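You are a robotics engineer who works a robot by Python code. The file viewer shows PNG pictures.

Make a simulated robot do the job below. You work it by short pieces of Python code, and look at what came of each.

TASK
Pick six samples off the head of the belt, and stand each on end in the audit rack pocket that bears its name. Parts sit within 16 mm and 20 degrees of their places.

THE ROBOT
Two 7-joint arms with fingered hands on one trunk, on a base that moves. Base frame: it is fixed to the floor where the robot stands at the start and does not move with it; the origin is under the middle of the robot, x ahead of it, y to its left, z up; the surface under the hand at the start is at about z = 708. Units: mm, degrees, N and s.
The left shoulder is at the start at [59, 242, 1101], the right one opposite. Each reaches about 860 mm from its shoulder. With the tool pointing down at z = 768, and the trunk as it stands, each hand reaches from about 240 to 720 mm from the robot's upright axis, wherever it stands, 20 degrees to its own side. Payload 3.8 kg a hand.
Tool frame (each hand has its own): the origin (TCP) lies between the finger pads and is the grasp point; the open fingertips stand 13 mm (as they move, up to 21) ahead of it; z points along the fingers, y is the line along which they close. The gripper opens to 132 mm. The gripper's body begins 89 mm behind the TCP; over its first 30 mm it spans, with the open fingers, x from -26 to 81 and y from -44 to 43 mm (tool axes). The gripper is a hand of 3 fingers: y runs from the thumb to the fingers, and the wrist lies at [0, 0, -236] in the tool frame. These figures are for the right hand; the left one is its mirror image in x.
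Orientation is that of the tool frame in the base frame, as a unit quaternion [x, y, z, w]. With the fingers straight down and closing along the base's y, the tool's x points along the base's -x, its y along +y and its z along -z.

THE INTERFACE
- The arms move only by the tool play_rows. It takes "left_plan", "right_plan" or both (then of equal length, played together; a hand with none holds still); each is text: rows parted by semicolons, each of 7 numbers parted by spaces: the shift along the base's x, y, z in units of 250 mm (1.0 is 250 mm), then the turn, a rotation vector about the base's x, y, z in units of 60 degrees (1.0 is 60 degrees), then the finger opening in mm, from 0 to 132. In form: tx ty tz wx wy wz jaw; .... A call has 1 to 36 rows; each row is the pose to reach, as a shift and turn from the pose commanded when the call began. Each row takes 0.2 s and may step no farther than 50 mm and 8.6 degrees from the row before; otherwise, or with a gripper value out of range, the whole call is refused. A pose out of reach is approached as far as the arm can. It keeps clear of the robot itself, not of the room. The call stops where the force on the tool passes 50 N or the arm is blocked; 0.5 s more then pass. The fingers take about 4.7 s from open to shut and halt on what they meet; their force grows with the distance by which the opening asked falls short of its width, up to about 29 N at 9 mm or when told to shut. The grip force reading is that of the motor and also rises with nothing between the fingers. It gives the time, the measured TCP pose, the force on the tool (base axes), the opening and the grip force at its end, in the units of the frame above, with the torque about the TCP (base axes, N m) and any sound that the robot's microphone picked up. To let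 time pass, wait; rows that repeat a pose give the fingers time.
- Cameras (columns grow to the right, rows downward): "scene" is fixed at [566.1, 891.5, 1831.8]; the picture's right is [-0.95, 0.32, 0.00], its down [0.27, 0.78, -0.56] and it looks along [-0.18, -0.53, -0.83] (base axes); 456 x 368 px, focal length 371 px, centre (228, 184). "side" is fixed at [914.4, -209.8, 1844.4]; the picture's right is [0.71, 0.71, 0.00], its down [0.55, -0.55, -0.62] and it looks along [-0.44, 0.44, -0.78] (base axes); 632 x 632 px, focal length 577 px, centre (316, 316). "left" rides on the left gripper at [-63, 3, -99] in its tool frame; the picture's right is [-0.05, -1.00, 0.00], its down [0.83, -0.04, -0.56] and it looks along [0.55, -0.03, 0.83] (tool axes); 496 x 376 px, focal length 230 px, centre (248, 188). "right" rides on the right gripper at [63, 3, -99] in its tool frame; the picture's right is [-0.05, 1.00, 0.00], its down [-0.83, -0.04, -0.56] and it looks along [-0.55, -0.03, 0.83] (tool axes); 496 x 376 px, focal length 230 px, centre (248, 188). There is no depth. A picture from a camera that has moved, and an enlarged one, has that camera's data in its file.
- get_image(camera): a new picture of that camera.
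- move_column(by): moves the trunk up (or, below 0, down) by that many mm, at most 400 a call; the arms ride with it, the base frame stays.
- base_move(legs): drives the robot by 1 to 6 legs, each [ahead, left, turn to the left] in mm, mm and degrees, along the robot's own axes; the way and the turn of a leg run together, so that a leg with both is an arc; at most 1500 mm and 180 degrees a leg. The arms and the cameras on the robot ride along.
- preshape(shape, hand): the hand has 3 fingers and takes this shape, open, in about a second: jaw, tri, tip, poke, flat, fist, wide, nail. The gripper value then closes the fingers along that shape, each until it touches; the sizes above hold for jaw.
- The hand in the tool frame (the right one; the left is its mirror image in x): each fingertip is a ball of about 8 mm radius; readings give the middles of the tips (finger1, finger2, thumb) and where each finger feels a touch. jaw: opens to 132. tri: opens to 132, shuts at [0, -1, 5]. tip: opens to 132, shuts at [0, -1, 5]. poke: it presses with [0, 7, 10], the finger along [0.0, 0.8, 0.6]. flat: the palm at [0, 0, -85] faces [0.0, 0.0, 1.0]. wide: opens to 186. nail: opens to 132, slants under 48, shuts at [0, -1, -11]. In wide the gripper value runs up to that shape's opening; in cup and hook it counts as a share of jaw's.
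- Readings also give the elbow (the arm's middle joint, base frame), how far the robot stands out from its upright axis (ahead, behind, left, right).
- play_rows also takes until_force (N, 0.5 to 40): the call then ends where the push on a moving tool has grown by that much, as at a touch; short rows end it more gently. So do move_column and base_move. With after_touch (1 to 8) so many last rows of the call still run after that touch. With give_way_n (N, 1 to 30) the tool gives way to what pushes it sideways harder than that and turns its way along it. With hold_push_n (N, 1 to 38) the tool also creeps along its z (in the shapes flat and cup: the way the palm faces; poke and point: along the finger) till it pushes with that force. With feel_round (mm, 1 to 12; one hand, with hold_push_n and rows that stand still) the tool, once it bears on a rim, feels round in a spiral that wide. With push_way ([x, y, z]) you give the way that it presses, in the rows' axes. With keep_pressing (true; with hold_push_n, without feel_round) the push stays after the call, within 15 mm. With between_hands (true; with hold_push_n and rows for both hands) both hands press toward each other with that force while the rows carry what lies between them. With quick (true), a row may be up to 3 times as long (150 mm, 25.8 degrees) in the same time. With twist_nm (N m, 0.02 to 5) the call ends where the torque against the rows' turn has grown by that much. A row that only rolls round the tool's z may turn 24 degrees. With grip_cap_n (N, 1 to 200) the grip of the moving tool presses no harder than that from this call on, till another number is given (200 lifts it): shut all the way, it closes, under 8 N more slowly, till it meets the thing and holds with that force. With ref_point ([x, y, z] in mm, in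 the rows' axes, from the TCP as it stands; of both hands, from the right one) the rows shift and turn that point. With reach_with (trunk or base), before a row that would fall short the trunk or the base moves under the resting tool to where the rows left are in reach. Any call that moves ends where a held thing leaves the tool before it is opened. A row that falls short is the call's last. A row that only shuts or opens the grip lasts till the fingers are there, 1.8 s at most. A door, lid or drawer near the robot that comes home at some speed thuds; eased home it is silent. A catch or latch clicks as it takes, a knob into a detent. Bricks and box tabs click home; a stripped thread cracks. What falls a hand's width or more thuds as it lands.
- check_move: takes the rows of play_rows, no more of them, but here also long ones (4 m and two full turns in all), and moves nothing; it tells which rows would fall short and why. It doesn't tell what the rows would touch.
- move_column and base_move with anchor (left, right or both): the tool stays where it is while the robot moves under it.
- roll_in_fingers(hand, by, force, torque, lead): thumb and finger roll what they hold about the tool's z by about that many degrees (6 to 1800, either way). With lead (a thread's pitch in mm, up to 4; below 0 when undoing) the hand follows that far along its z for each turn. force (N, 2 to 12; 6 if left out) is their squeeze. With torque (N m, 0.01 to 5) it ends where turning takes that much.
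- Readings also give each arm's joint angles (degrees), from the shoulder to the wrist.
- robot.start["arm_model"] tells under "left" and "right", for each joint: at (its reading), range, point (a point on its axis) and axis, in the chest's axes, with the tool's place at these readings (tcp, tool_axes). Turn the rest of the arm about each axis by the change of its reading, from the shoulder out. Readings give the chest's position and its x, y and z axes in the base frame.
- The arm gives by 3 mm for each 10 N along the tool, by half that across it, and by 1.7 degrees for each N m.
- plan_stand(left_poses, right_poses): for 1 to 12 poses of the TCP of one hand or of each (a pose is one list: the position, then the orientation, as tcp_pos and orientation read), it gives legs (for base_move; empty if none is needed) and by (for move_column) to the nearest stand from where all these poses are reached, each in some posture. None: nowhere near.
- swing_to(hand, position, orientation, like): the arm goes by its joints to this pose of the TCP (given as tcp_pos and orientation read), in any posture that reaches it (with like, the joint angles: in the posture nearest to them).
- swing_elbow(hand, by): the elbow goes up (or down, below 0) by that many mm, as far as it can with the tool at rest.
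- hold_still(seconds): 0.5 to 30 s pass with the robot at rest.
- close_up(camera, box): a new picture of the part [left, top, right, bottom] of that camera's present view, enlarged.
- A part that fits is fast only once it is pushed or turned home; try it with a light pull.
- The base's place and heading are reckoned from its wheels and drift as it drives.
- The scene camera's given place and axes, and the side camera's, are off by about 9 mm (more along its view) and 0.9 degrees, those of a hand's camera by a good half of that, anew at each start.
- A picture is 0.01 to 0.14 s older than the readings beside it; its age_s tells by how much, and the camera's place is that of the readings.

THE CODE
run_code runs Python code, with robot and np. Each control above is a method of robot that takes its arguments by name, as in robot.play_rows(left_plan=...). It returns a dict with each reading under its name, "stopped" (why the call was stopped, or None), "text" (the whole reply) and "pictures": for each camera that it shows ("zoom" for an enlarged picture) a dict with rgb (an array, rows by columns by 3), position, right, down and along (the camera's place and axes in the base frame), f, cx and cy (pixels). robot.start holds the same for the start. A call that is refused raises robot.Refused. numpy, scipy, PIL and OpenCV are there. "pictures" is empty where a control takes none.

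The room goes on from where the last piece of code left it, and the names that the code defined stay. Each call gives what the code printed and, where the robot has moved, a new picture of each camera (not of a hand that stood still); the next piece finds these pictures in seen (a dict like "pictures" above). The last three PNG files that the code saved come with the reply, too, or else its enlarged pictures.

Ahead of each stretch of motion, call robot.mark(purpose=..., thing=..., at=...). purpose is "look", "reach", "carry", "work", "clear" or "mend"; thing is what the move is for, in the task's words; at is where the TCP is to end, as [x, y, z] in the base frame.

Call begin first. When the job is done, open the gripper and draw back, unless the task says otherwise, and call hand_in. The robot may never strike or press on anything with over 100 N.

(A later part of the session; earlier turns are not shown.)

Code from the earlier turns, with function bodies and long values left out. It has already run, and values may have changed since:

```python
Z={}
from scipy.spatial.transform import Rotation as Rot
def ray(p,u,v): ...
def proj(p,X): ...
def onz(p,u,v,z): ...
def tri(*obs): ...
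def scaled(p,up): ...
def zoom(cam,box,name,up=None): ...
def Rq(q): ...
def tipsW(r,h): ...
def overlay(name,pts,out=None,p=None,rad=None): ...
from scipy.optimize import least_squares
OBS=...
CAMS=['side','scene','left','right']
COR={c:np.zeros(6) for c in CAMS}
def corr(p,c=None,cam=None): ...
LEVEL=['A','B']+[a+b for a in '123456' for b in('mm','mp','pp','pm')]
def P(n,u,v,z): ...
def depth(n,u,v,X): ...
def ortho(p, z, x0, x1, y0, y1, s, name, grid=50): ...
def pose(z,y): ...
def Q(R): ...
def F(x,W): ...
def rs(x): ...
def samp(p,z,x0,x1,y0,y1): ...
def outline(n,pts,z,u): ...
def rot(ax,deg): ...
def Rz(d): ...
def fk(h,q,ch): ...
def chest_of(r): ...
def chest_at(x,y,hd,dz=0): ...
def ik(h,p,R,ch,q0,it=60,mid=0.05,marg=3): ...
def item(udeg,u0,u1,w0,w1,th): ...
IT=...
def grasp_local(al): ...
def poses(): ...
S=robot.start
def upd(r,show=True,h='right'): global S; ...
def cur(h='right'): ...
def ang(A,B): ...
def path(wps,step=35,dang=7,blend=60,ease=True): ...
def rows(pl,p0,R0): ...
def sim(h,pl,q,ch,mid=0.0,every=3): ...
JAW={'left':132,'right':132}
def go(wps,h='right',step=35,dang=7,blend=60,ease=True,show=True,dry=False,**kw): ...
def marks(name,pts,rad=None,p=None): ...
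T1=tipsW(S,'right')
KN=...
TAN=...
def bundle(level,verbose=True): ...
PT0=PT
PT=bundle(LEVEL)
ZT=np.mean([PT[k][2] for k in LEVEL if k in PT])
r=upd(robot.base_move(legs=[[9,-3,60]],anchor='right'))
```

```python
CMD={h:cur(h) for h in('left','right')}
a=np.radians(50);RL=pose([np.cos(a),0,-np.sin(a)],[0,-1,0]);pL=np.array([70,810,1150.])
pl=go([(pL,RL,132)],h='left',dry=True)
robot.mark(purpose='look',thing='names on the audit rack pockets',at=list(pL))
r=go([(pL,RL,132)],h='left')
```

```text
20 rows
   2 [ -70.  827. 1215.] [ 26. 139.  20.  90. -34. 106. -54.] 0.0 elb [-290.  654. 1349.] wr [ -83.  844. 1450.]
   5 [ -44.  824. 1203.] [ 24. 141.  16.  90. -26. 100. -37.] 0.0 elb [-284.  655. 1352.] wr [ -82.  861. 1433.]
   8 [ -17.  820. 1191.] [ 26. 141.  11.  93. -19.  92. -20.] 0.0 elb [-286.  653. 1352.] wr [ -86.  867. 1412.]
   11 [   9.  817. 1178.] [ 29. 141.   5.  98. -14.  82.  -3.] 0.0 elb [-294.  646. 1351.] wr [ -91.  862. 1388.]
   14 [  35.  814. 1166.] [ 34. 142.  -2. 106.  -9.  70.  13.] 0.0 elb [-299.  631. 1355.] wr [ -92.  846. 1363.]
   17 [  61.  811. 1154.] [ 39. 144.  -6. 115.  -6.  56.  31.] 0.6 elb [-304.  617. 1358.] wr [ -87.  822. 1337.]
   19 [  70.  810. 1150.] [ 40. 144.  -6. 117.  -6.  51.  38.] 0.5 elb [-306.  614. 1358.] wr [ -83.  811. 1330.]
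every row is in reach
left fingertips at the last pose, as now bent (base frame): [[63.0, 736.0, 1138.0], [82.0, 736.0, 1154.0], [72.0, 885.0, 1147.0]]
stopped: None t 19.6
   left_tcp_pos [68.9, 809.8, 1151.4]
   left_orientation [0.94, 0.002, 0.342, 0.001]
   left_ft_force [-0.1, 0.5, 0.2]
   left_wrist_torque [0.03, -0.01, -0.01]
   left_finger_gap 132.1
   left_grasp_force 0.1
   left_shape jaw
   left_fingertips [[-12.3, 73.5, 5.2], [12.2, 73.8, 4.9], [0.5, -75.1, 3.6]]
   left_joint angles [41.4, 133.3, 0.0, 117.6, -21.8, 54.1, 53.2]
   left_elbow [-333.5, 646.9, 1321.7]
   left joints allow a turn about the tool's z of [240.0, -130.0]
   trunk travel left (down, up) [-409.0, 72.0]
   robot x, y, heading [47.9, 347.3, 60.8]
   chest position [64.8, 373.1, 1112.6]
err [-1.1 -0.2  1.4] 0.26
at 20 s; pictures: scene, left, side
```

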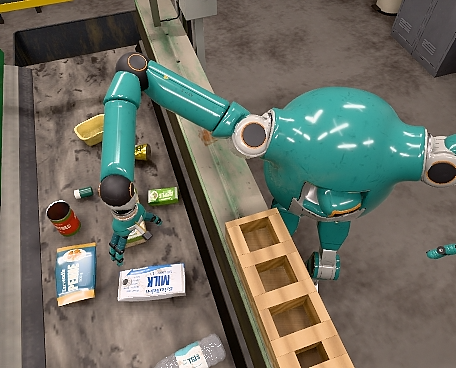

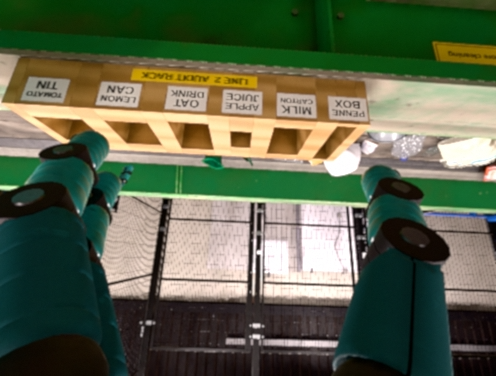

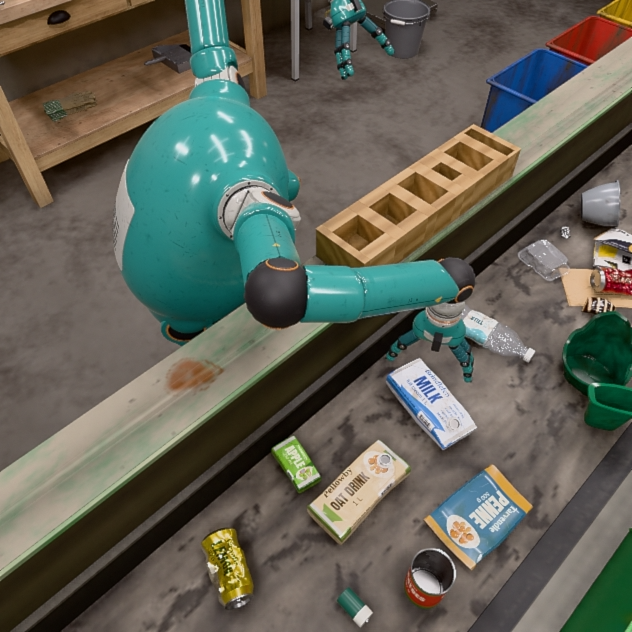

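```python
S3=S
zoom('left',[0,40,200,192],'l4');marks('l4',PT)
zoom('left',[190,55,380,199],'l5');marks('l5',PT)
zoom('right',[170,0,370,152],'h7');marks('h7',PT)
```

```text
l4 B [321. 533.]
l4 Ab [78. 91.]
l4 Bb [372. 362.]
l4 1mm [142. 385.]
l4 1mp [392. 401.]
l4 1pp [521. 513.]
l4 1pm [313. 500.]
l4 2mm [499. 408.]
l4 2mp [714. 421.]
l4 2pp [788. 530.]
l4 2pm [610. 520.]
l4 1fl [437. 254.]
l4 2fl [750. 258.]
l4 3mm [811. 415.]
l4 3pm [879. 545.]
l4 bag_c1 [466. 419.]
l4 bag_c2 [527. 501.]
l4 bag_c3 [746. 509.]
l4 bag_c4 [713. 459.]
l4 bag_E1 [592. 496.]
l4 bag_E2 [579. 475.]
l4 bag_P [682. 490.]
l4 bag_y1 [484. 423.]
l4 bag_y2 [543. 504.]
l4 bag_y3 [719. 513.]
l4 bag_y4 [683. 457.]
l4 bag_s1 [669. 478.]
l4 bag_s2 [612. 462.]
l4 bag_s3 [654. 514.]
l4 milk_sp [652. 433.]
l4 milk_M1 [598. 321.]
l4 milk_M2 [651. 331.]
l4 milk_K1 [620. 378.]
l4 milk_K2 [670. 384.]
l4 milk_t1 [521. 261.]
l4 milk_t2 [680. 291.]
l4 milk_t3 [723. 437.]
l4 milk_t4 [601. 415.]
l4 oat_sp [376. 388.]
l4 oat_t1 [ 69. 320.]
l4 oat_t2 [170. 395.]
l4 oat_t3 [451. 412.]
l4 oat_t4 [381. 340.]
l4 oat_K [313. 371.]
l4 oat_P [137. 334.]
l4 app_dot [ 54. 230.]
l4 app_t2 [ 10. 152.]
l4 app_t3 [133. 261.]
l4 app_t4 [ 36. 248.]
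l4 app_E [ 31. 215.]
l4 tin_top [380. 568.]
l5 3mp [ 75. 373.]
l5 3pp [104. 507.]
l5 4mm [186. 409.]
l5 4mp [300. 417.]
l5 4pm [190. 493.]
l5 4pp [288. 499.]
l5 5mm [411. 394.]
l5 5mp [604. 407.]
l5 5pp [528. 536.]
l5 5pm [371. 526.]
l5 6mm [727. 392.]
l5 6mp [824. 398.]
l5 6pp [675. 558.]
l5 6pm [602. 554.]
l5 C [891. 392.]
l5 D [707. 567.]
h7 bag_c4 [982. 727.]
h7 milk_sp [736. 601.]
h7 milk_M1 [296. 218.]
h7 milk_M2 [397.  82.]
h7 milk_K1 [520. 444.]
h7 milk_K2 [621. 329.]
h7 milk_t1 [ 40. 195.]
h7 milk_t3 [910. 510.]
h7 milk_t4 [648. 746.]
at 20 s; pictures: l4.png, l5.png, h7.png
```

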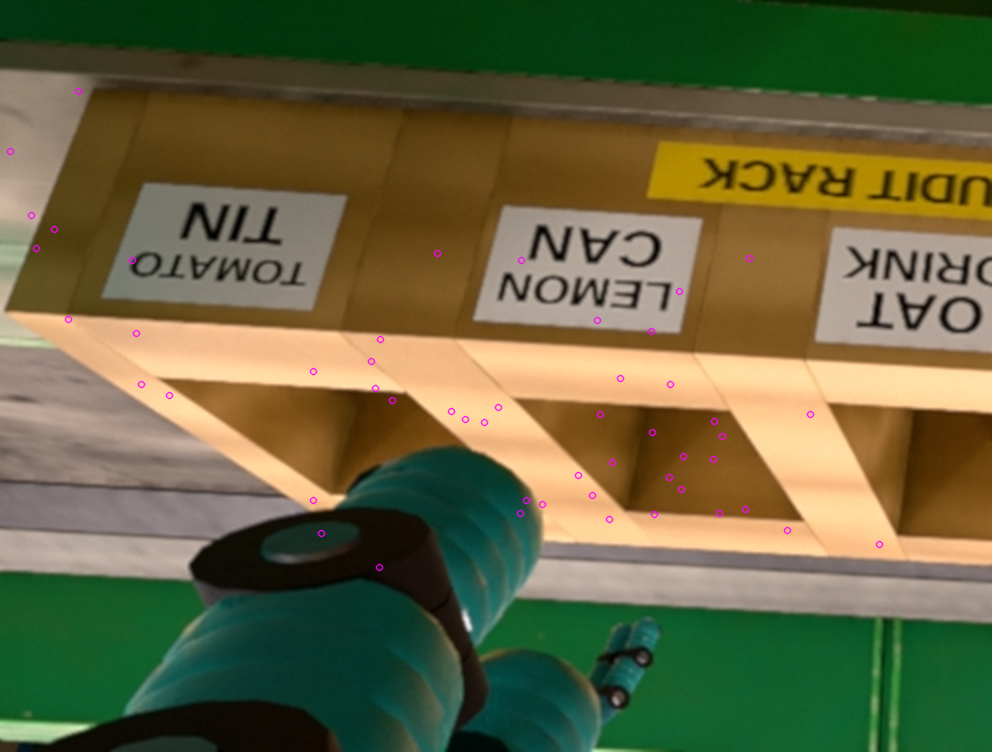

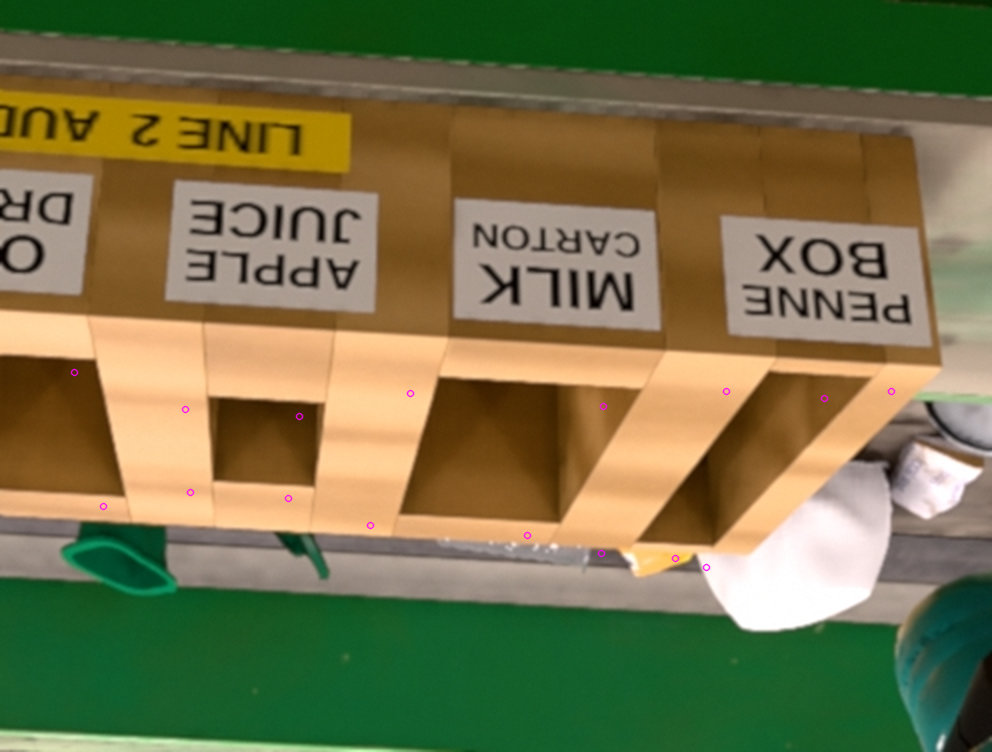

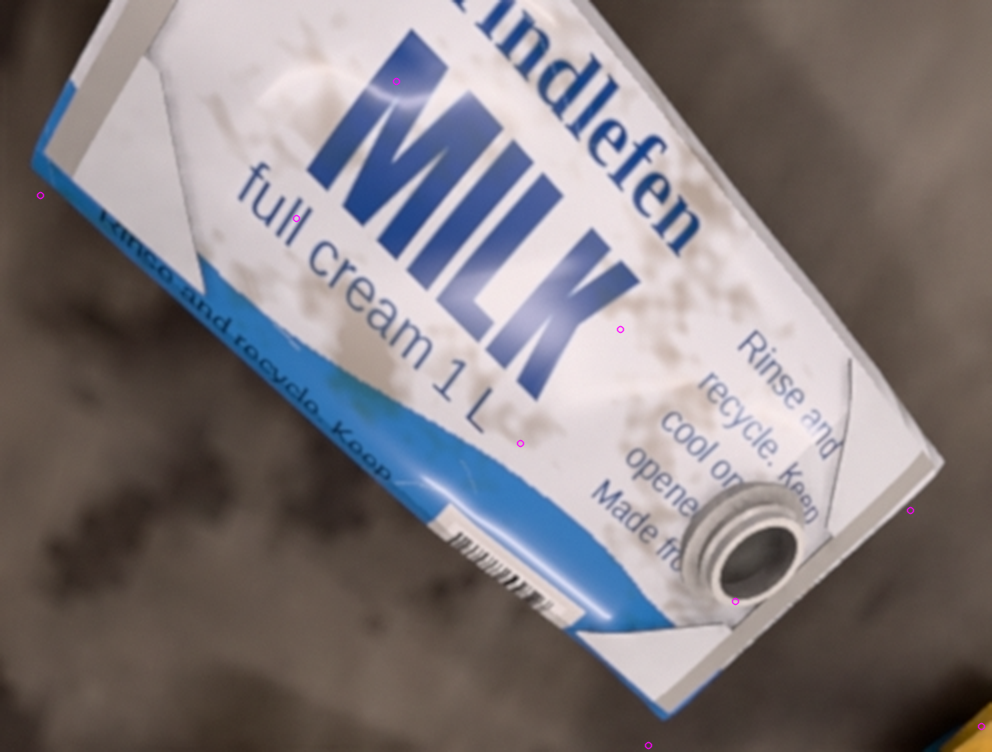

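```python
zoom('right',[160,125,390,299],'h8');marks('h8',PT)
T3=tipsW(S,'right')
zoom('side',[378,290,486,398],'t6');marks('t6',dict(enumerate(T3)),8)
T3L=tipsW(S,'left')
zoom('side',[315,0,405,90],'t7');marks('t7',dict(enumerate(T3L)),8)
```

```text
h8 bag_c1 [524. 418.]
h8 bag_c2 [732. 546.]
h8 bag_c4 [898.  95.]
h8 bag_E1 [795. 427.]
h8 bag_E2 [738. 389.]
h8 bag_P [912. 249.]
h8 bag_y1 [545. 399.]
h8 bag_y2 [755. 532.]
h8 bag_y4 [844. 146.]
h8 bag_s1 [863. 228.]
h8 bag_s2 [749. 285.]
h8 bag_s3 [926. 391.]
h8 milk_t4 [607. 112.]
h8 oat_sp [272. 346.]
h8 oat_t1 [ 16. 570.]
h8 oat_t2 [190. 636.]
h8 oat_t3 [410. 324.]
h8 oat_t4 [199. 222.]
h8 oat_K [229. 416.]
h8 oat_P [ 67. 532.]
t6 0 [828. 663.]
t6 1 [815. 753.]
t6 2 [145. 570.]
t7 0 [291. 792.]
t7 1 [355. 755.]
t7 2 [764. 527.]
at 20 s; pictures: h8.png, t6.png, t7.png
```

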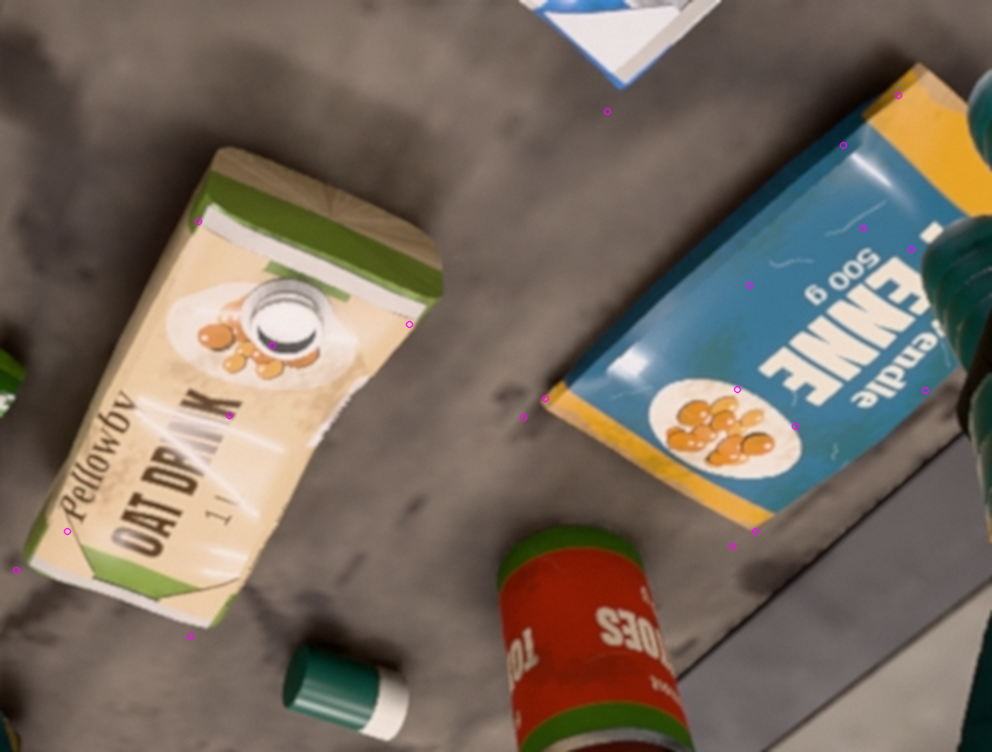

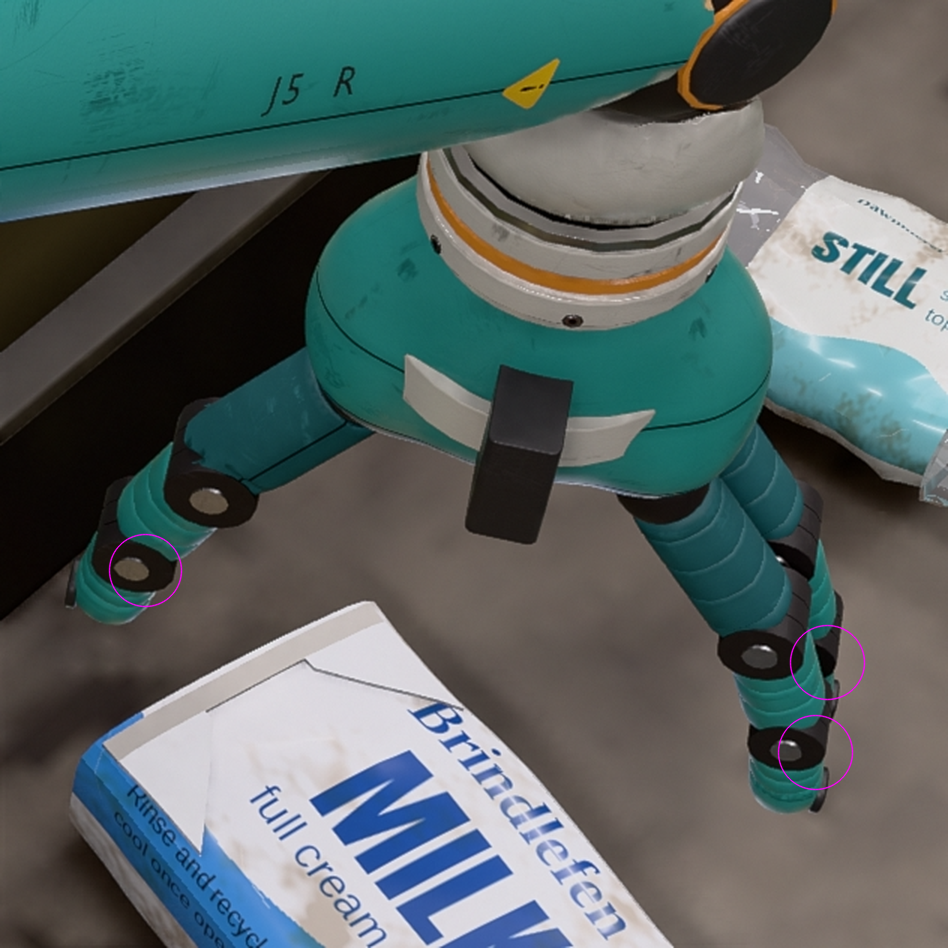

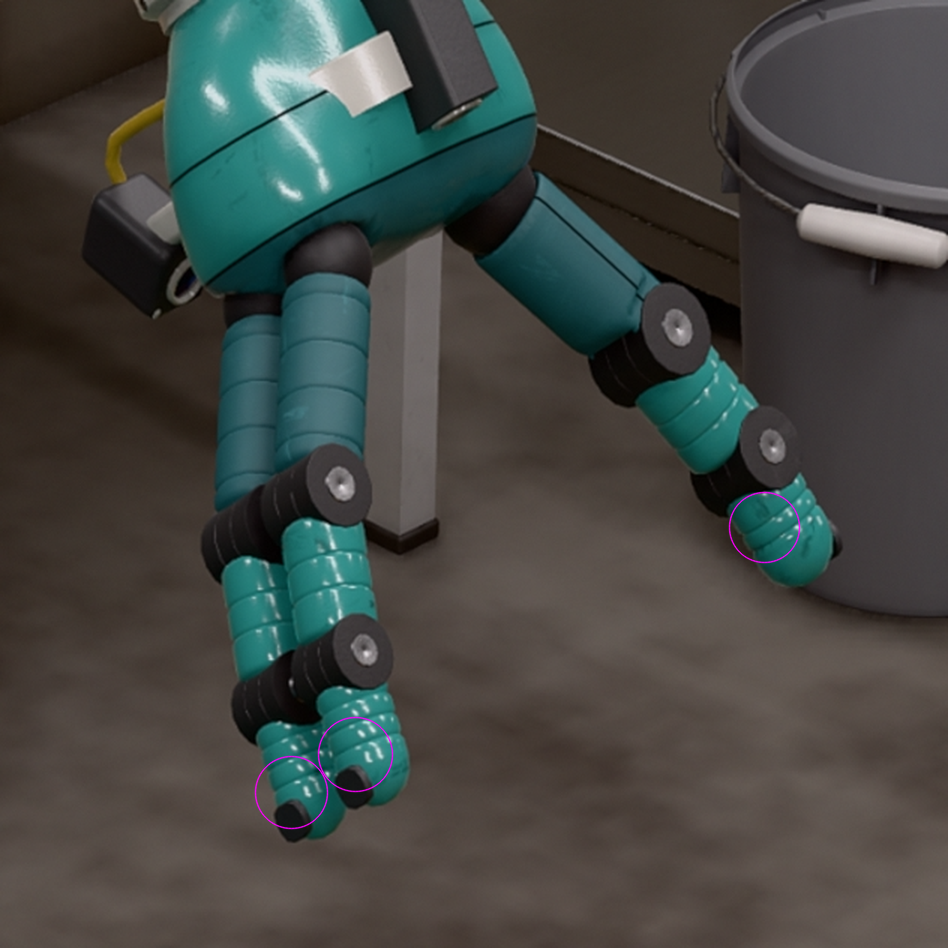

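```python
ODO={0:np.zeros(3),1:np.zeros(3),2:np.zeros(3)};STAND=2
for n in Z: Z[n]['st']=0
for n in['l2','l3','h6']: Z[n]['st']=1
for n in['l4','l5','h7','h8','t6','t7']: Z[n]['st']=2
_zoom=zoom
def zoom(cam,box,name,up=None):
    q=_zoom(cam,box,name,up);q['st']=STAND;return q
def o2w(X,o=None):
    o=ODO[STAND] if o is None else o
    return np.asarray(X,float)@Rz(o[2]).T+[o[0],o[1],0]
def w2o(X,o=None):
    o=ODO[STAND] if o is None else o
    return (np.asarray(X,float)-[o[0],o[1],0])@Rz(o[2])
def corr(p,c=None,cam=None,o=None):
    cam=cam or p['cam']
    if c is None: c=COR[cam]
    M=np.stack([p['right'],p['down'],p['along']],1)
    M2=M@Rot.from_rotvec(np.radians(c[3:])).as_matrix();pos=np.array(p['position'])+M@c[:3]
    if cam in('left','right'):
        if o is None: o=ODO[p.get('st',STAND)]
        pos=o2w(pos,o);M2=Rz(o[2])@M2
    q=dict(p);q['position']=pos;q['right'],q['down'],q['along']=M2.T
    return q
def add(n,d):
    for k,uv in d.items(): OBS.setdefault(k,[]).append((n,*uv))
add('r2',{'4pp':(412,504),'5mm':(266,333),'5mp':(392,248),'5pp':(664,392),'5pm':(537,484),'6mm':(425,184),'6mp':(485,144),'6pp':(827,320),'6pm':(768,363),'C':(503,113),'D':(878,308)})
add('l2',{'4mm':(939,517),'4mp':(815,510),'4pm':(925,308),'4pp':(787,299),'5mm':(713,561),'5pp':(403,193),'5pm':(648,212),'6pp':(122,114),'6pm':(249,124),'D':(40,78)})
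add('l3',{'B':(917,149),'1mm':(686,511),'1mp':(448,495),'1pp':(530,240),'1pm':(801,261),'2mm':(344,489),'2mp':(127,475),'2pp':(166,210),'2pm':(414,229),'3mm':(19,492),'3pm':(49,169)})
add('h6',{'milk_sp':(759,562),'milk_M1':(308,174),'milk_M2':(412,33),'milk_K1':(538,404),'milk_K2':(639,283),'milk_t1':(47,155),'milk_t3':(937,465),'milk_t4':(668,712)})
add('h7',{'milk_sp':(759,562),'milk_M1':(307,170),'milk_M2':(412,29),'milk_K1':(538,402),'milk_K2':(639,281),'milk_t1':(46,151),'milk_t3':(937,464),'milk_t4':(668,711)})
add('h8',{'bag_c1':(542,403),'bag_c2':(757,532),'bag_c4':(920,64),'bag_E1':(820,407),'bag_E2':(759,370),'bag_y4':(865,116),'bag_s1':(885,202),'bag_s2':(770,262),'oat_t1':(31,563),'oat_t2':(208,628),'oat_t3':(425,307),'oat_t4':(210,204),'oat_K':(242,401)})
add('l4',{'A':(5,311),'Ab':(94,88),'1mm':(158,378),'1mp':(408,392),'1pm':(329,494),'2mm':(514,398),'2mp':(731,409),'2pp':(804,520),'2pm':(626,510),'3mm':(830,403),'3pm':(896,535)})
add('l5',{'3mp':(96,359),'3pp':(125,496),'4mm':(209,396),'4mp':(324,402),'4pm':(213,481),'4pp':(315,486),'5mm':(439,377),'5mp':(642,388),'5pp':(561,522),'5pm':(402,514),'6mm':(768,371),'6mp':(870,376),'6pp':(715,545),'6pm':(640,541),'C':(941,367)})
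KN+=[(T3[1],'t6',785,778),(T3[2],'t6',110,589),(T3L[0],'t7',310,804),(T3L[1],'t7',376,771),(T3L[2],'t7',799,552)]
def bundle(level):
    names=list(OBS);sts=[k for k in ODO if k];no=24+3*len(sts)
    X0=[tri(*[(corr(Z[n]),u,v) for n,u,v in OBS[k]])[0] for k in names]
    x0=np.concatenate([COR[c] for c in CAMS]+[ODO[k] for k in sts]+[np.ravel(X0)])
    by={}
    for i,k in enumerate(names):
        for n,u,v in OBS[k]: by.setdefault(n,[]).append((i,u,v))
    by={n:np.array(v) for n,v in by.items()};li=[names.index(k) for k in level if k in names]
    def res(x):
        C={c:x[6*i:6*i+6] for i,c in enumerate(CAMS)};O={k:x[24+3*i:27+3*i] for i,k in enumerate(sts)};O[0]=np.zeros(3)
        Pp=x[no:].reshape(-1,3);cache={}
        def cam(n):
            if n not in cache: cache[n]=corr(Z[n],C[Z[n]['cam']],o=O[Z[n]['st']])
            return cache[n]
        out=[]
        for n,a in by.items():
            p=cam(n);X=Pp[a[:,0]];s=(X-p['position'])@p['along']/p['f']
            out+=list(((proj(p,X)-a[:,1:])*s[:,None]/0.5).ravel())
        for X,n,u,v in KN:
            X=o2w(X,O[Z[n]['st']]);p=cam(n);s=(X-p['position'])@p['along']/p['f']
            out+=list((proj(p,X)-[u,v])*s/1.0)
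        for c in CAMS:
            k=1 if c in('side','scene') else .6
            out+=list(C[c]/(np.array([6,6,10,.6,.6,.6])*k))
        zs=Pp[li,2];out+=list((zs-zs.mean())/0.5)
        for X,n,uv in TAN:
            o,d=ray(cam(n),*uv);out.append((np.linalg.norm(np.cross(o2w(X,O[Z[n]['st']])-o,d))-8.2)/0.7)
        return np.array(out)
    s=least_squares(res,x0,loss='soft_l1',f_scale=2,max_nfev=25)
    for i,c in enumerate(CAMS): COR[c]=s.x[6*i:6*i+6]
    for i,k in enumerate(sts): ODO[k]=s.x[24+3*i:27+3*i]
    print(s.cost,len(s.fun),COR,ODO)
    return dict(zip(names,s.x[no:].reshape(-1,3)))
LEVEL+=['C','D']
PT=bundle(LEVEL)
for k in ['A','1mm','2pp','4mp','bag_E1','milk_M1','oat_K','app_dot','can_W','tin_top']: print(k,PT[k].round(1),(PT[k]-PT0[k]).round(1))
PK={i:np.array([PT[str(i)+k] for k in('mm','mp','pp','pm')]) for i in range(1,7)}
PC={i:c.mean(0) for i,c in PK.items()}
for i,c in PK.items(): print(i,PC[i],np.linalg.norm(c[2]+c[3]-c[0]-c[1])/2,np.linalg.norm(c[1]+c[2]-c[0]-c[3])/2)
print(o2w([47.9,347.3,0]))
```

```text
121.80222201865767 620 {'side': array([ 5.906, -0.111, -0.552, -0.058, -0.032,  0.079]), 'scene': array([3.073, 4.279, 1.258, 1.511, 0.376, 0.9  ]), 'left': array([ 2.949,  1.002, -1.897, -0.139, -0.025, -0.048]), 'right': array([-5.637,  1.968, -8.233,  0.168, -0.271, -0.129])} {0: array([0., 0., 0.]), 1: array([-1.804,  2.779, -0.228]), 2: array([-5.387,  3.26 , -0.964])}
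A [266.5 445.7 985. ] [-1.5  2.6 -1.3]
1mm [298.9 463.3 985.4] [-1.4  2.8 -1.2]
2pp [384.4 647.9 985. ] [-1.   3.3 -1.5]
4mp [315.8 823.9 985.1] [-1.   4.1 -1.4]
bag_E1 [884.5 277.4 725.1] [ 1.3  1.4 -2.5]
milk_M1 [589.2 428.6 750.4] [-0.3  2.2 -2.7]
oat_K [670.2 193.4 748.2] [-0.1  0.8 -2. ]
app_dot [559.3 114.4 730. ] [-0.3  0.2 -1.7]
can_W [565.8 -78.4 756.7] [-0.2 -0.4 -0.9]
tin_top [869.5 123.3 810.2] [ 1.1  0.7 -1.8]
1 [340.203 502.545 985.227] 80.88523097090709 80.57247639959719
2 [342.652 613.169 985.198] 82.02464041619291 71.30210418365758
3 [344.99  716.732 985.097] 98.97114147098584 66.47894113789928
4 [347.024 804.03  985.097] 63.01241893882571 38.47828944404665
5 [348.927 890.459 985.018] 102.8757795887005 64.43728063741908
6 [350.606 973.822 984.878] 130.55834096124002 31.820000700929796
[ 48.349 349.705   0.   ]
at 20 s; pictures: none, as the robot has not moved
```

```python
def kabsch(A,B):
    a,b=A.mean(0),B.mean(0);R=Rot.align_vectors(B-b,A-a)[0].as_matrix();return R,b-R@a
LOC={}
for k in IT:
    ks=[n for n in PT0 if n.startswith(k+'_')]
    A=np.array([PT0[n] for n in ks]);B=np.array([PT[n] for n in ks])
    IT[k]['c']=IT[k]['c']+(B-A).mean(0)
    LOC[k]={n:IT[k]['R'].T@(PT[n]-IT[k]['c']) for n in ks};print(k,IT[k]['c'])
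ZB=701;ZT=985.1;FL={1:928.5,2:921.5,3:909,4:930,5:909,6:909}
RY=-np.degrees(np.arctan2(PC[6][0]-PC[1][0],PC[6][1]-PC[1][1]));print(RY)
RP=Rz(RY)@np.stack([[0,0,1],[-1,0,0],[0,-1,0]],1).astype(float)
def W(p,R,j): return (w2o(p),Rz(-ODO[STAND][2])@R,j)
def curW(h='right'):
    p,R=cur(h);return o2w(p),Rz(ODO[STAND][2])@R
def cmdW(h='right'):
    p,R=CMD[h];return o2w(p),Rz(ODO[STAND][2])@R
def goW(wps,**kw): return go([W(*w) for w in wps],**kw)
def mark(purpose,thing,p): robot.mark(purpose=purpose,thing=thing,at=[round(float(a),1) for a in w2o(p)])
I=IT['bag'];Rg=I['R']@grasp_local(15);pg=I['c']+I['R'][:,0]*28;pg[2]=ZB+21
wp=[(pg+[-25,0,85],Rg,132),(pg+[0,0,38],Rg,132)]
pl=goW(wp+[(pg+[0,0,-6],Rg,132)],dry=True)
```

```text
bag [864.268 304.704 713.339]
milk [644.25  426.133 726.009]
oat [666.892 169.044 726.73 ]
app [534.471 119.016 716.838]
can [ 595.9   -112.424  735.255]
-1.2645398110751307
12 rows
   2 [696. 376. 891.] [ 75. 121. -73. 108. 107. -71.  47.] 0.0 elb [ 556.  149. 1233.] wr [ 694.  393. 1127.]
   5 [782. 357. 842.] [ 72. 107. -76.  84. 104. -75.  50.] 0.0 elb [ 593.  197. 1185.] wr [ 782.  400. 1074.]
   8 [852. 344. 778.] [ 70.  89. -78.  51. 103. -77.  44.] 0.0 elb [ 616.  263. 1112.] wr [ 858.  404. 1007.]
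   11 [867. 344. 716.] [ 67.  76. -78.  31. 105. -75.  36.] 0.0 elb [ 611.  308. 1052.] wr [873. 405. 944.]
every row is in reach
right fingertips at the last pose, as now bent (base frame): [[942.0, 347.0, 708.0], [940.0, 324.0, 715.0], [793.0, 351.0, 712.0]]
at 20 s; pictures: scene, side
```

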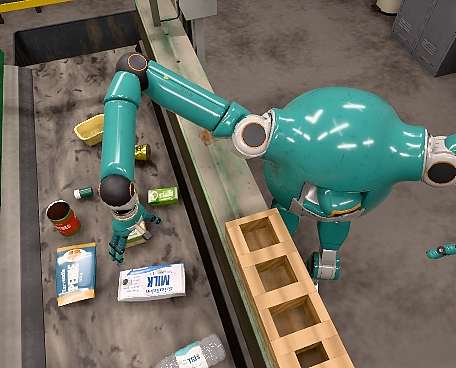

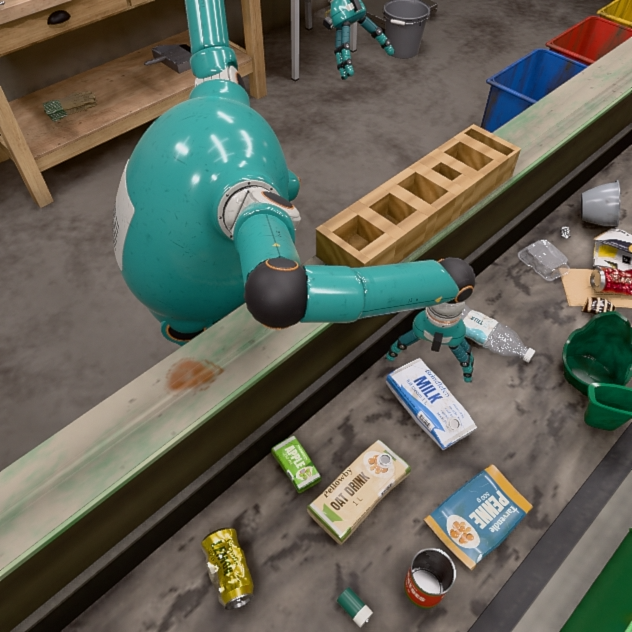

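```python
mark('reach','penne box',pg)
r=goW(wp)
def sub(pre): return {k:v for k,v in PT.items() if k.startswith(pre)}
T4=tipsW(S,'right')
zoom('right',[60,0,440,288],'h9');marks('h9',sub('bag'))
def around(cam,X,mm,name):
    p=corr(robot.get_image(camera=cam)['pictures'][cam],cam=cam);H,Wd=p['rgb'].shape[:2]
    uv=proj(p,X);hh=mm*p['f']/((np.asarray(X)-p['position'])@p['along']);hh=min(hh,H/2);hw=hh*Wd/H
    u=np.clip(uv[0],hw,Wd-hw);v=np.clip(uv[1],hh,H-hh)
    return zoom(cam,[u-hw,v-hh,u+hw,v+hh],name)
around('side',curW()[0],110,'t8');marks('t8',dict(enumerate(o2w(T4))),8)
around('scene',curW()[0],90,'t9');marks('t9',dict(enumerate(o2w(T4))),8)
```

```text
stopped: None t 22.1
   right_tcp_pos [867.7, 344.4, 759.0]
   right_orientation [0.734, 0.666, -0.098, 0.087]
   right_ft_force [-1.0, 0.3, 0.3]
   right_wrist_torque [-0.04, -0.02, 0.03]
   right_finger_gap 131.9
   right_grasp_force 0.0
   right_shape jaw
   right_fingertips [[12.1, 74.3, 4.8], [-11.7, 73.7, 5.0], [-0.1, -73.7, 3.9]]
   right_joint angles [68.6, 82.3, -74.0, 38.7, 101.4, -78.7, 38.8]
   right_elbow [617.6, 287.0, 1078.3]
   right joints allow a turn about the tool's z of [130.0, -210.0]
   trunk travel left (down, up) [-409.0, 72.0]
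   robot x, y, heading [47.9, 347.4, 60.8]
   chest position [64.8, 373.5, 1112.6]
err [ 0.4  0.5 -1. ] 0.23
h9 bag_c1 [372. 591.]
h9 bag_c2 [670. 603.]
h9 bag_c4 [191.  42.]
h9 bag_E1 [591. 504.]
h9 bag_E2 [488. 503.]
h9 bag_P [472. 251.]
h9 bag_y1 [365. 573.]
h9 bag_y2 [674. 588.]
h9 bag_y3 [787. 147.]
h9 bag_y4 [229. 183.]
h9 bag_s1 [370. 277.]
h9 bag_s2 [350. 418.]
h9 bag_s3 [720. 388.]
t8 0 [757. 713.]
t8 1 [697. 766.]
t8 2 [235. 249.]
t9 0 [158. 493.]
t9 1 [155. 395.]
t9 2 [769. 309.]
at 22 s; pictures: scene, right, side, h9.png, t8.png, t9.png
```

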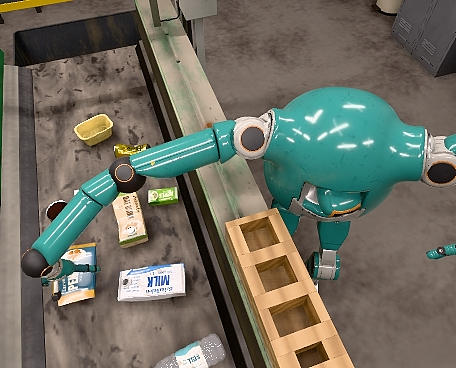

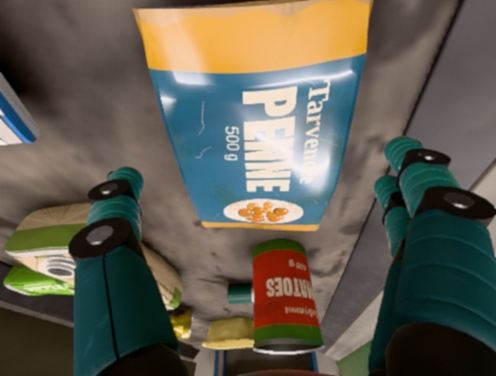

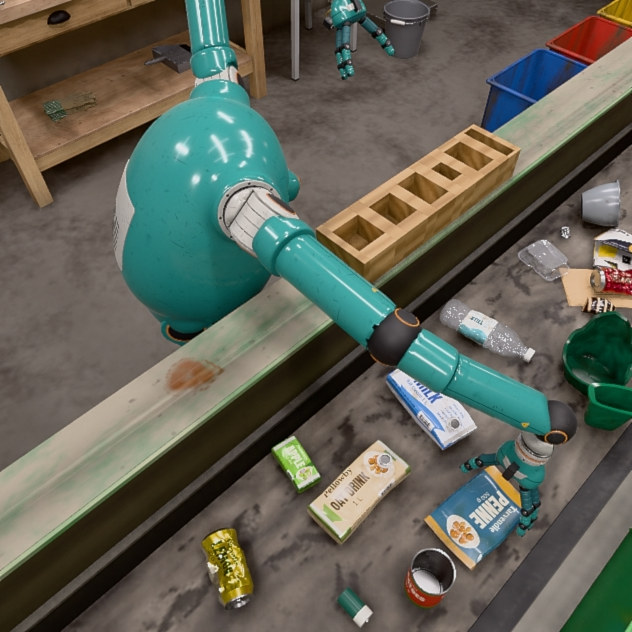

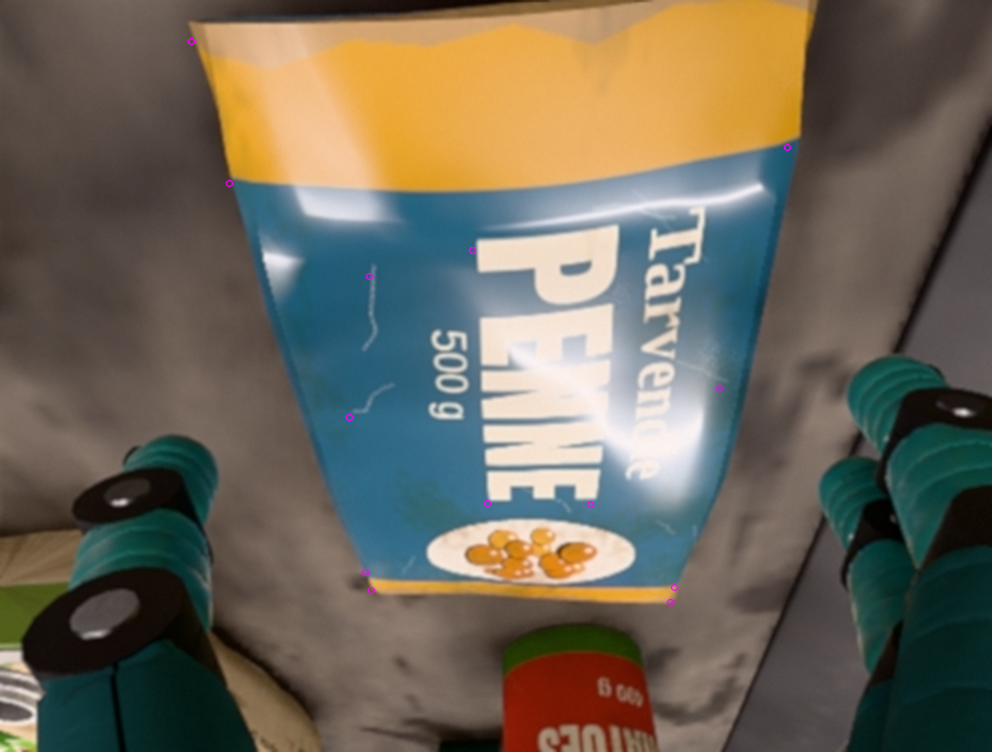

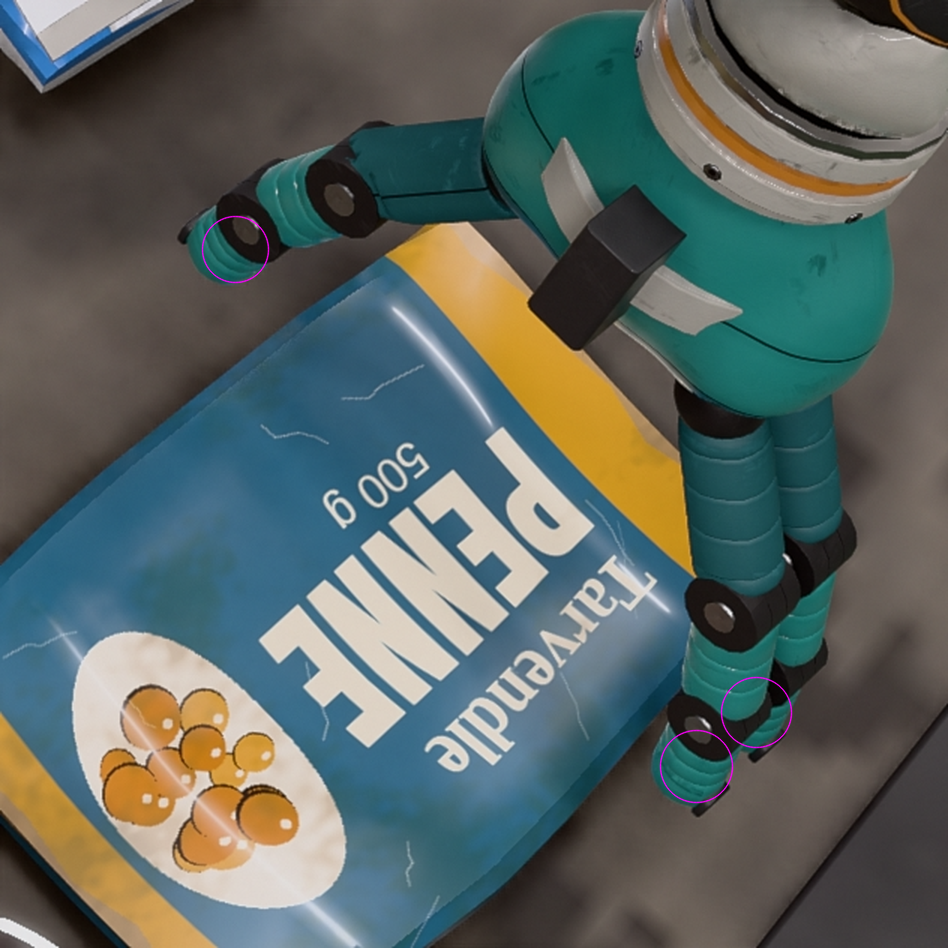

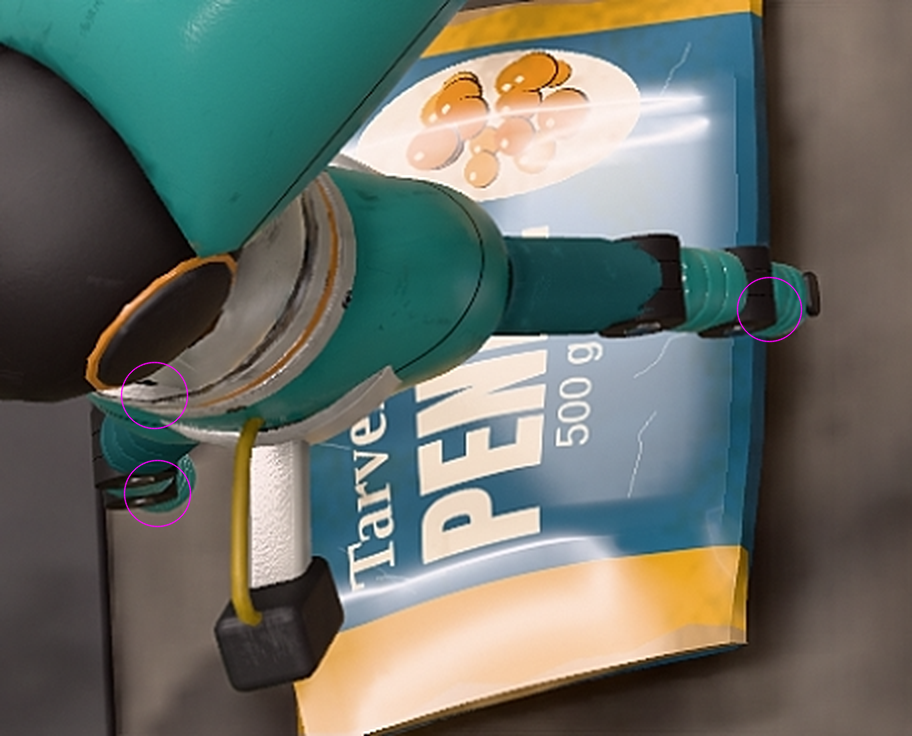

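```python
add('h9',{'bag_c4':(191,22),'bag_E1':(599,504),'bag_E2':(491,500),'bag_P':(476,240),'bag_y3':(801,136),'bag_y4':(230,176),'bag_s1':(373,266),'bag_s2':(353,412)})
KN+=[(T4[1],'t8',689,770),(T4[2],'t8',223,248),(T4[0],'t9',160,478),(T4[2],'t9',777,294)]
PTp=PT;PT=bundle(LEVEL)
def refresh(PTp,keys):
    global PK,PC,ZT
    for k in keys:
        ks=[n for n in PTp if n.startswith(k+'_')]
        d=np.mean([PT[n]-PTp[n] for n in ks],0);IT[k]['c']=IT[k]['c']+d
        LOC[k]={n:IT[k]['R'].T@(PT[n]-IT[k]['c']) for n in PT if n.startswith(k+'_')};print(k,IT[k]['c'],d)
    PK={i:np.array([PT[str(i)+k] for k in('mm','mp','pp','pm')]) for i in range(1,7)}
    PC={i:c.mean(0) for i,c in PK.items()};ZT=np.mean([c[2] for c in PC.values()]);print(PC)
refresh(PTp,IT)
for n1,n2,box in [('a','e',(560,760,-50,40)),('b','f',(620,760,520,590))]:
    zs=np.arange(695,720,.5);c=[(samp(corr(Z[n1]),z,*box)*samp(corr(Z[n2]),z,*box)).mean() for z in zs]
    print(box,zs[np.argmax(c)],max(c))
for k in sub('bag'):
    print(k,LOC['bag'][k].round(1),[(n,(proj(corr(Z[n]),PT[k])-[u,v]).round().tolist()) for n,u,v in OBS[k] if n=='h9'])
```

```text
157.19702061283817 644 {'side': array([ 6.491,  0.173, -1.5  , -0.03 , -0.059,  0.031]), 'scene': array([ 1.549,  3.597, -0.706,  1.471,  0.469,  0.757]), 'left': array([ 2.637,  1.615, -2.585, -0.105,  0.046, -0.097]), 'right': array([-5.978,  2.207, -7.709,  0.289, -0.155, -0.136])} {0: array([0., 0., 0.]), 1: array([-2.237,  3.394, -0.22 ]), 2: array([-6.168,  3.947, -0.971])}
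bag [864.391 305.951 712.046] [ 0.123  1.247 -1.292]
milk [643.9   427.07  725.282] [-0.35   0.937 -0.727]
oat [666.836 169.728 725.69 ] [-0.056  0.683 -1.04 ]
app [534.338 119.468 715.932] [-0.133  0.453 -0.906]
can [ 596.083 -112.202  734.118] [ 0.184  0.222 -1.137]
{1: array([339.878, 502.824, 985.542]), 2: array([342.162, 613.629, 985.487]), 3: array([344.32 , 717.379, 985.384]), 4: array([346.229, 804.823, 985.368]), 5: array([348.041, 891.351, 985.283]), 6: array([349.615, 974.841, 985.13 ])}
(560, 760, -50, 40) 699.5 0.3957985
(620, 760, 520, 590) 699.5 0.9940457
bag_c1 [-95.2  61.5  -3.7] []
bag_c2 [-95.1 -61.2   6.1] []
bag_c3 [ 95.2 -55.4  -6. ] []
bag_c4 [95.7 54.8  3.7] [('h9', [2.0, 8.0])]
bag_E1 [-25.1 -23.5  12.1] [('h9', [-5.0, -3.0])]
bag_E2 [-25.6   8.9   9.5] [('h9', [-1.0, -0.0])]
bag_P [59.2  7.7 11.4] [('h9', [-0.0, 2.0])]
bag_y1 [-80.9  61.3  -3.1] []
bag_y2 [-80.7 -59.9   8.1] []
bag_y3 [ 72.2 -57.2   0.5] [('h9', [-7.0, 1.0])]
bag_y4 [72.3 56.4  5.4] [('h9', [1.0, 0.0])]
bag_s1 [54.9 30.1 12.6] [('h9', [0.0, 3.0])]
bag_s2 [13.7 43.9 10.9] [('h9', [-1.0, 1.0])]
bag_s3 [ 17.7 -53.7   9.4] []
at 22 s; pictures: none, as the robot has not moved
```

```python
I=IT['bag'];pg=I['c']+I['R'][:,0]*28+[0.5,0,0];pg[2]=711
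mark('reach','penne box',pg+[0,0,8])
r=goW([(pg,Rg,132)],step=4,ease=False,until_force=2.5)
print(curW()[0],o2w(tipsW(S,'right')))
```

```text
stopped: stopped in row 13 (right hand): the force on the tool changed by as much as was asked; the commanded pose now lies on the row's line, as far along as the tool got t 25.4
   right_tcp_pos [868.6, 346.0, 714.3]
   right_orientation [0.735, 0.666, -0.096, 0.088]
   right_ft_force [-0.3, -0.2, 0.2]
   right_wrist_torque [-0.02, 0.0, -0.02]
   right_finger_gap 131.9
   right_grasp_force 0.0
   right_shape jaw
   right_fingertips [[12.1, 74.3, 4.8], [-11.7, 73.7, 5.0], [-0.1, -73.7, 3.9]]
   right_touch [[13.0, 74.8, 11.8], None, None]
   right_joint angles [65.9, 75.0, -73.0, 29.2, 101.3, -75.8, 35.3]
   right_elbow [609.4, 309.9, 1045.7]
   right joints allow a turn about the tool's z of [130.0, -200.0]
   trunk travel left (down, up) [-410.0, 71.0]
   robot x, y, heading [47.9, 347.4, 60.8]
   chest position [64.5, 373.4, 1112.6]
   stopped in row 13 (right hand) the force on the tool changed by as much as was asked; the commanded pose now lies on the row's line, as far along as the tool got
err [-0.   1.4  3.3] 0.14
[868.173 335.171 714.3  ] [[943.193 337.012 706.65 ]
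 [939.94  314.19  712.599]
 [794.84  342.544 710.448]]
at 25 s; pictures: scene, right, side
```

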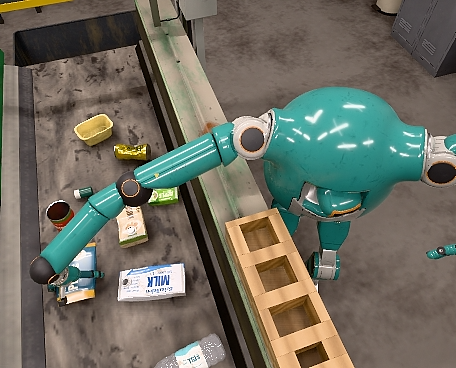

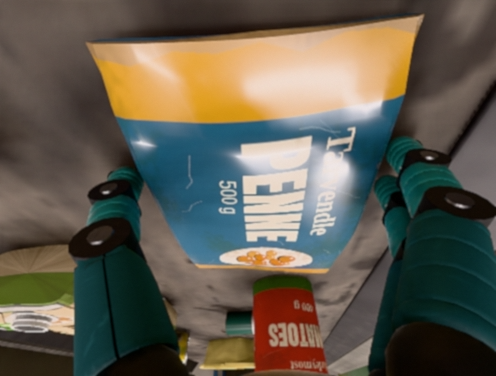

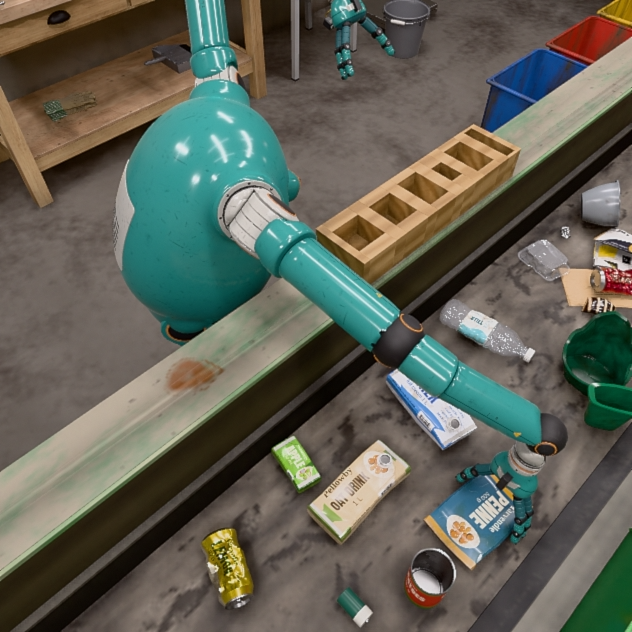

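```python
ZB=699.3
def rel(steps,h='right',show=True,**kw):
    """steps: (world shift, jaw) from the commanded pose"""
    p0,R0=CMD[h];pl=[(p0+Rz(-ODO[STAND][2])@np.array(d,float),R0,j) for d,j in steps]
    r=upd(robot.play_rows(**{h+'_plan':rows(pl,p0,R0)},**kw),show,h)
    CMD[h]=cur(h) if r['stopped'] else pl[-1][:2];JAW[h]=pl[-1][2];return r
r=rel([([0,0,3],128),([0,0,4.5],122),([0,0,4.5],100)],grip_cap_n=12)
print(curW()[0],o2w(tipsW(S,'right')))
around('side',curW()[0],110,'t8');marks('t8',sub('bag'))
zoom('right',[60,0,440,288],'h10');marks('h10',sub('bag'))
```

```text
stopped: None t 27.0
   right_tcp_pos [869.4, 346.9, 720.0]
   right_orientation [0.735, 0.665, -0.098, 0.088]
   right_ft_force [-0.1, 0.8, -1.2]
   right_wrist_torque [0.01, 0.0, -0.01]
   right_finger_gap 118.2
   right_grasp_force 11.6
   right_shape jaw
   right_fingertips [[11.7, 63.7, 6.3], [-11.8, 66.5, 5.2], [0.7, -65.5, 6.1]]
   right_touch [[10.3, 58.2, 6.1], [-12.0, 60.6, 6.3], [0.4, -57.7, 3.0]]
   right_joint angles [66.3, 75.4, -72.9, 29.6, 101.1, -76.4, 35.4]
   right_elbow [610.6, 308.9, 1047.2]
   right joints allow a turn about the tool's z of [130.0, -200.0]
   trunk travel left (down, up) [-410.0, 71.0]
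   robot x, y, heading [47.9, 347.3, 60.8]
   chest position [64.7, 373.4, 1112.6]
[868.988 336.057 720.   ] [[933.37  338.205 710.801]
 [933.544 315.633 717.997]
 [803.823 342.793 713.993]]
t8 bag_c3 [828. 512.]
t8 bag_c4 [477. 144.]
t8 bag_E1 [395. 701.]
t8 bag_E2 [283. 593.]
t8 bag_P [535. 370.]
t8 bag_y3 [779. 569.]
t8 bag_y4 [409. 193.]
t8 bag_s1 [451. 307.]
t8 bag_s2 [287. 370.]
t8 bag_s3 [622. 692.]
h10 bag_c1 [360. 677.]
h10 bag_c2 [694. 693.]
h10 bag_c3 [919.  37.]
h10 bag_c4 [ 94. 101.]
h10 bag_E1 [611. 612.]
h10 bag_E2 [491. 608.]
h10 bag_P [474. 354.]
h10 bag_y1 [352. 661.]
h10 bag_y2 [700. 681.]
h10 bag_y3 [880. 225.]
h10 bag_y4 [161. 276.]
h10 bag_s1 [344. 385.]
h10 bag_s2 [327. 529.]
h10 bag_s3 [771. 495.]
at 27 s; pictures: scene, right, side, t8.png, h10.png
```

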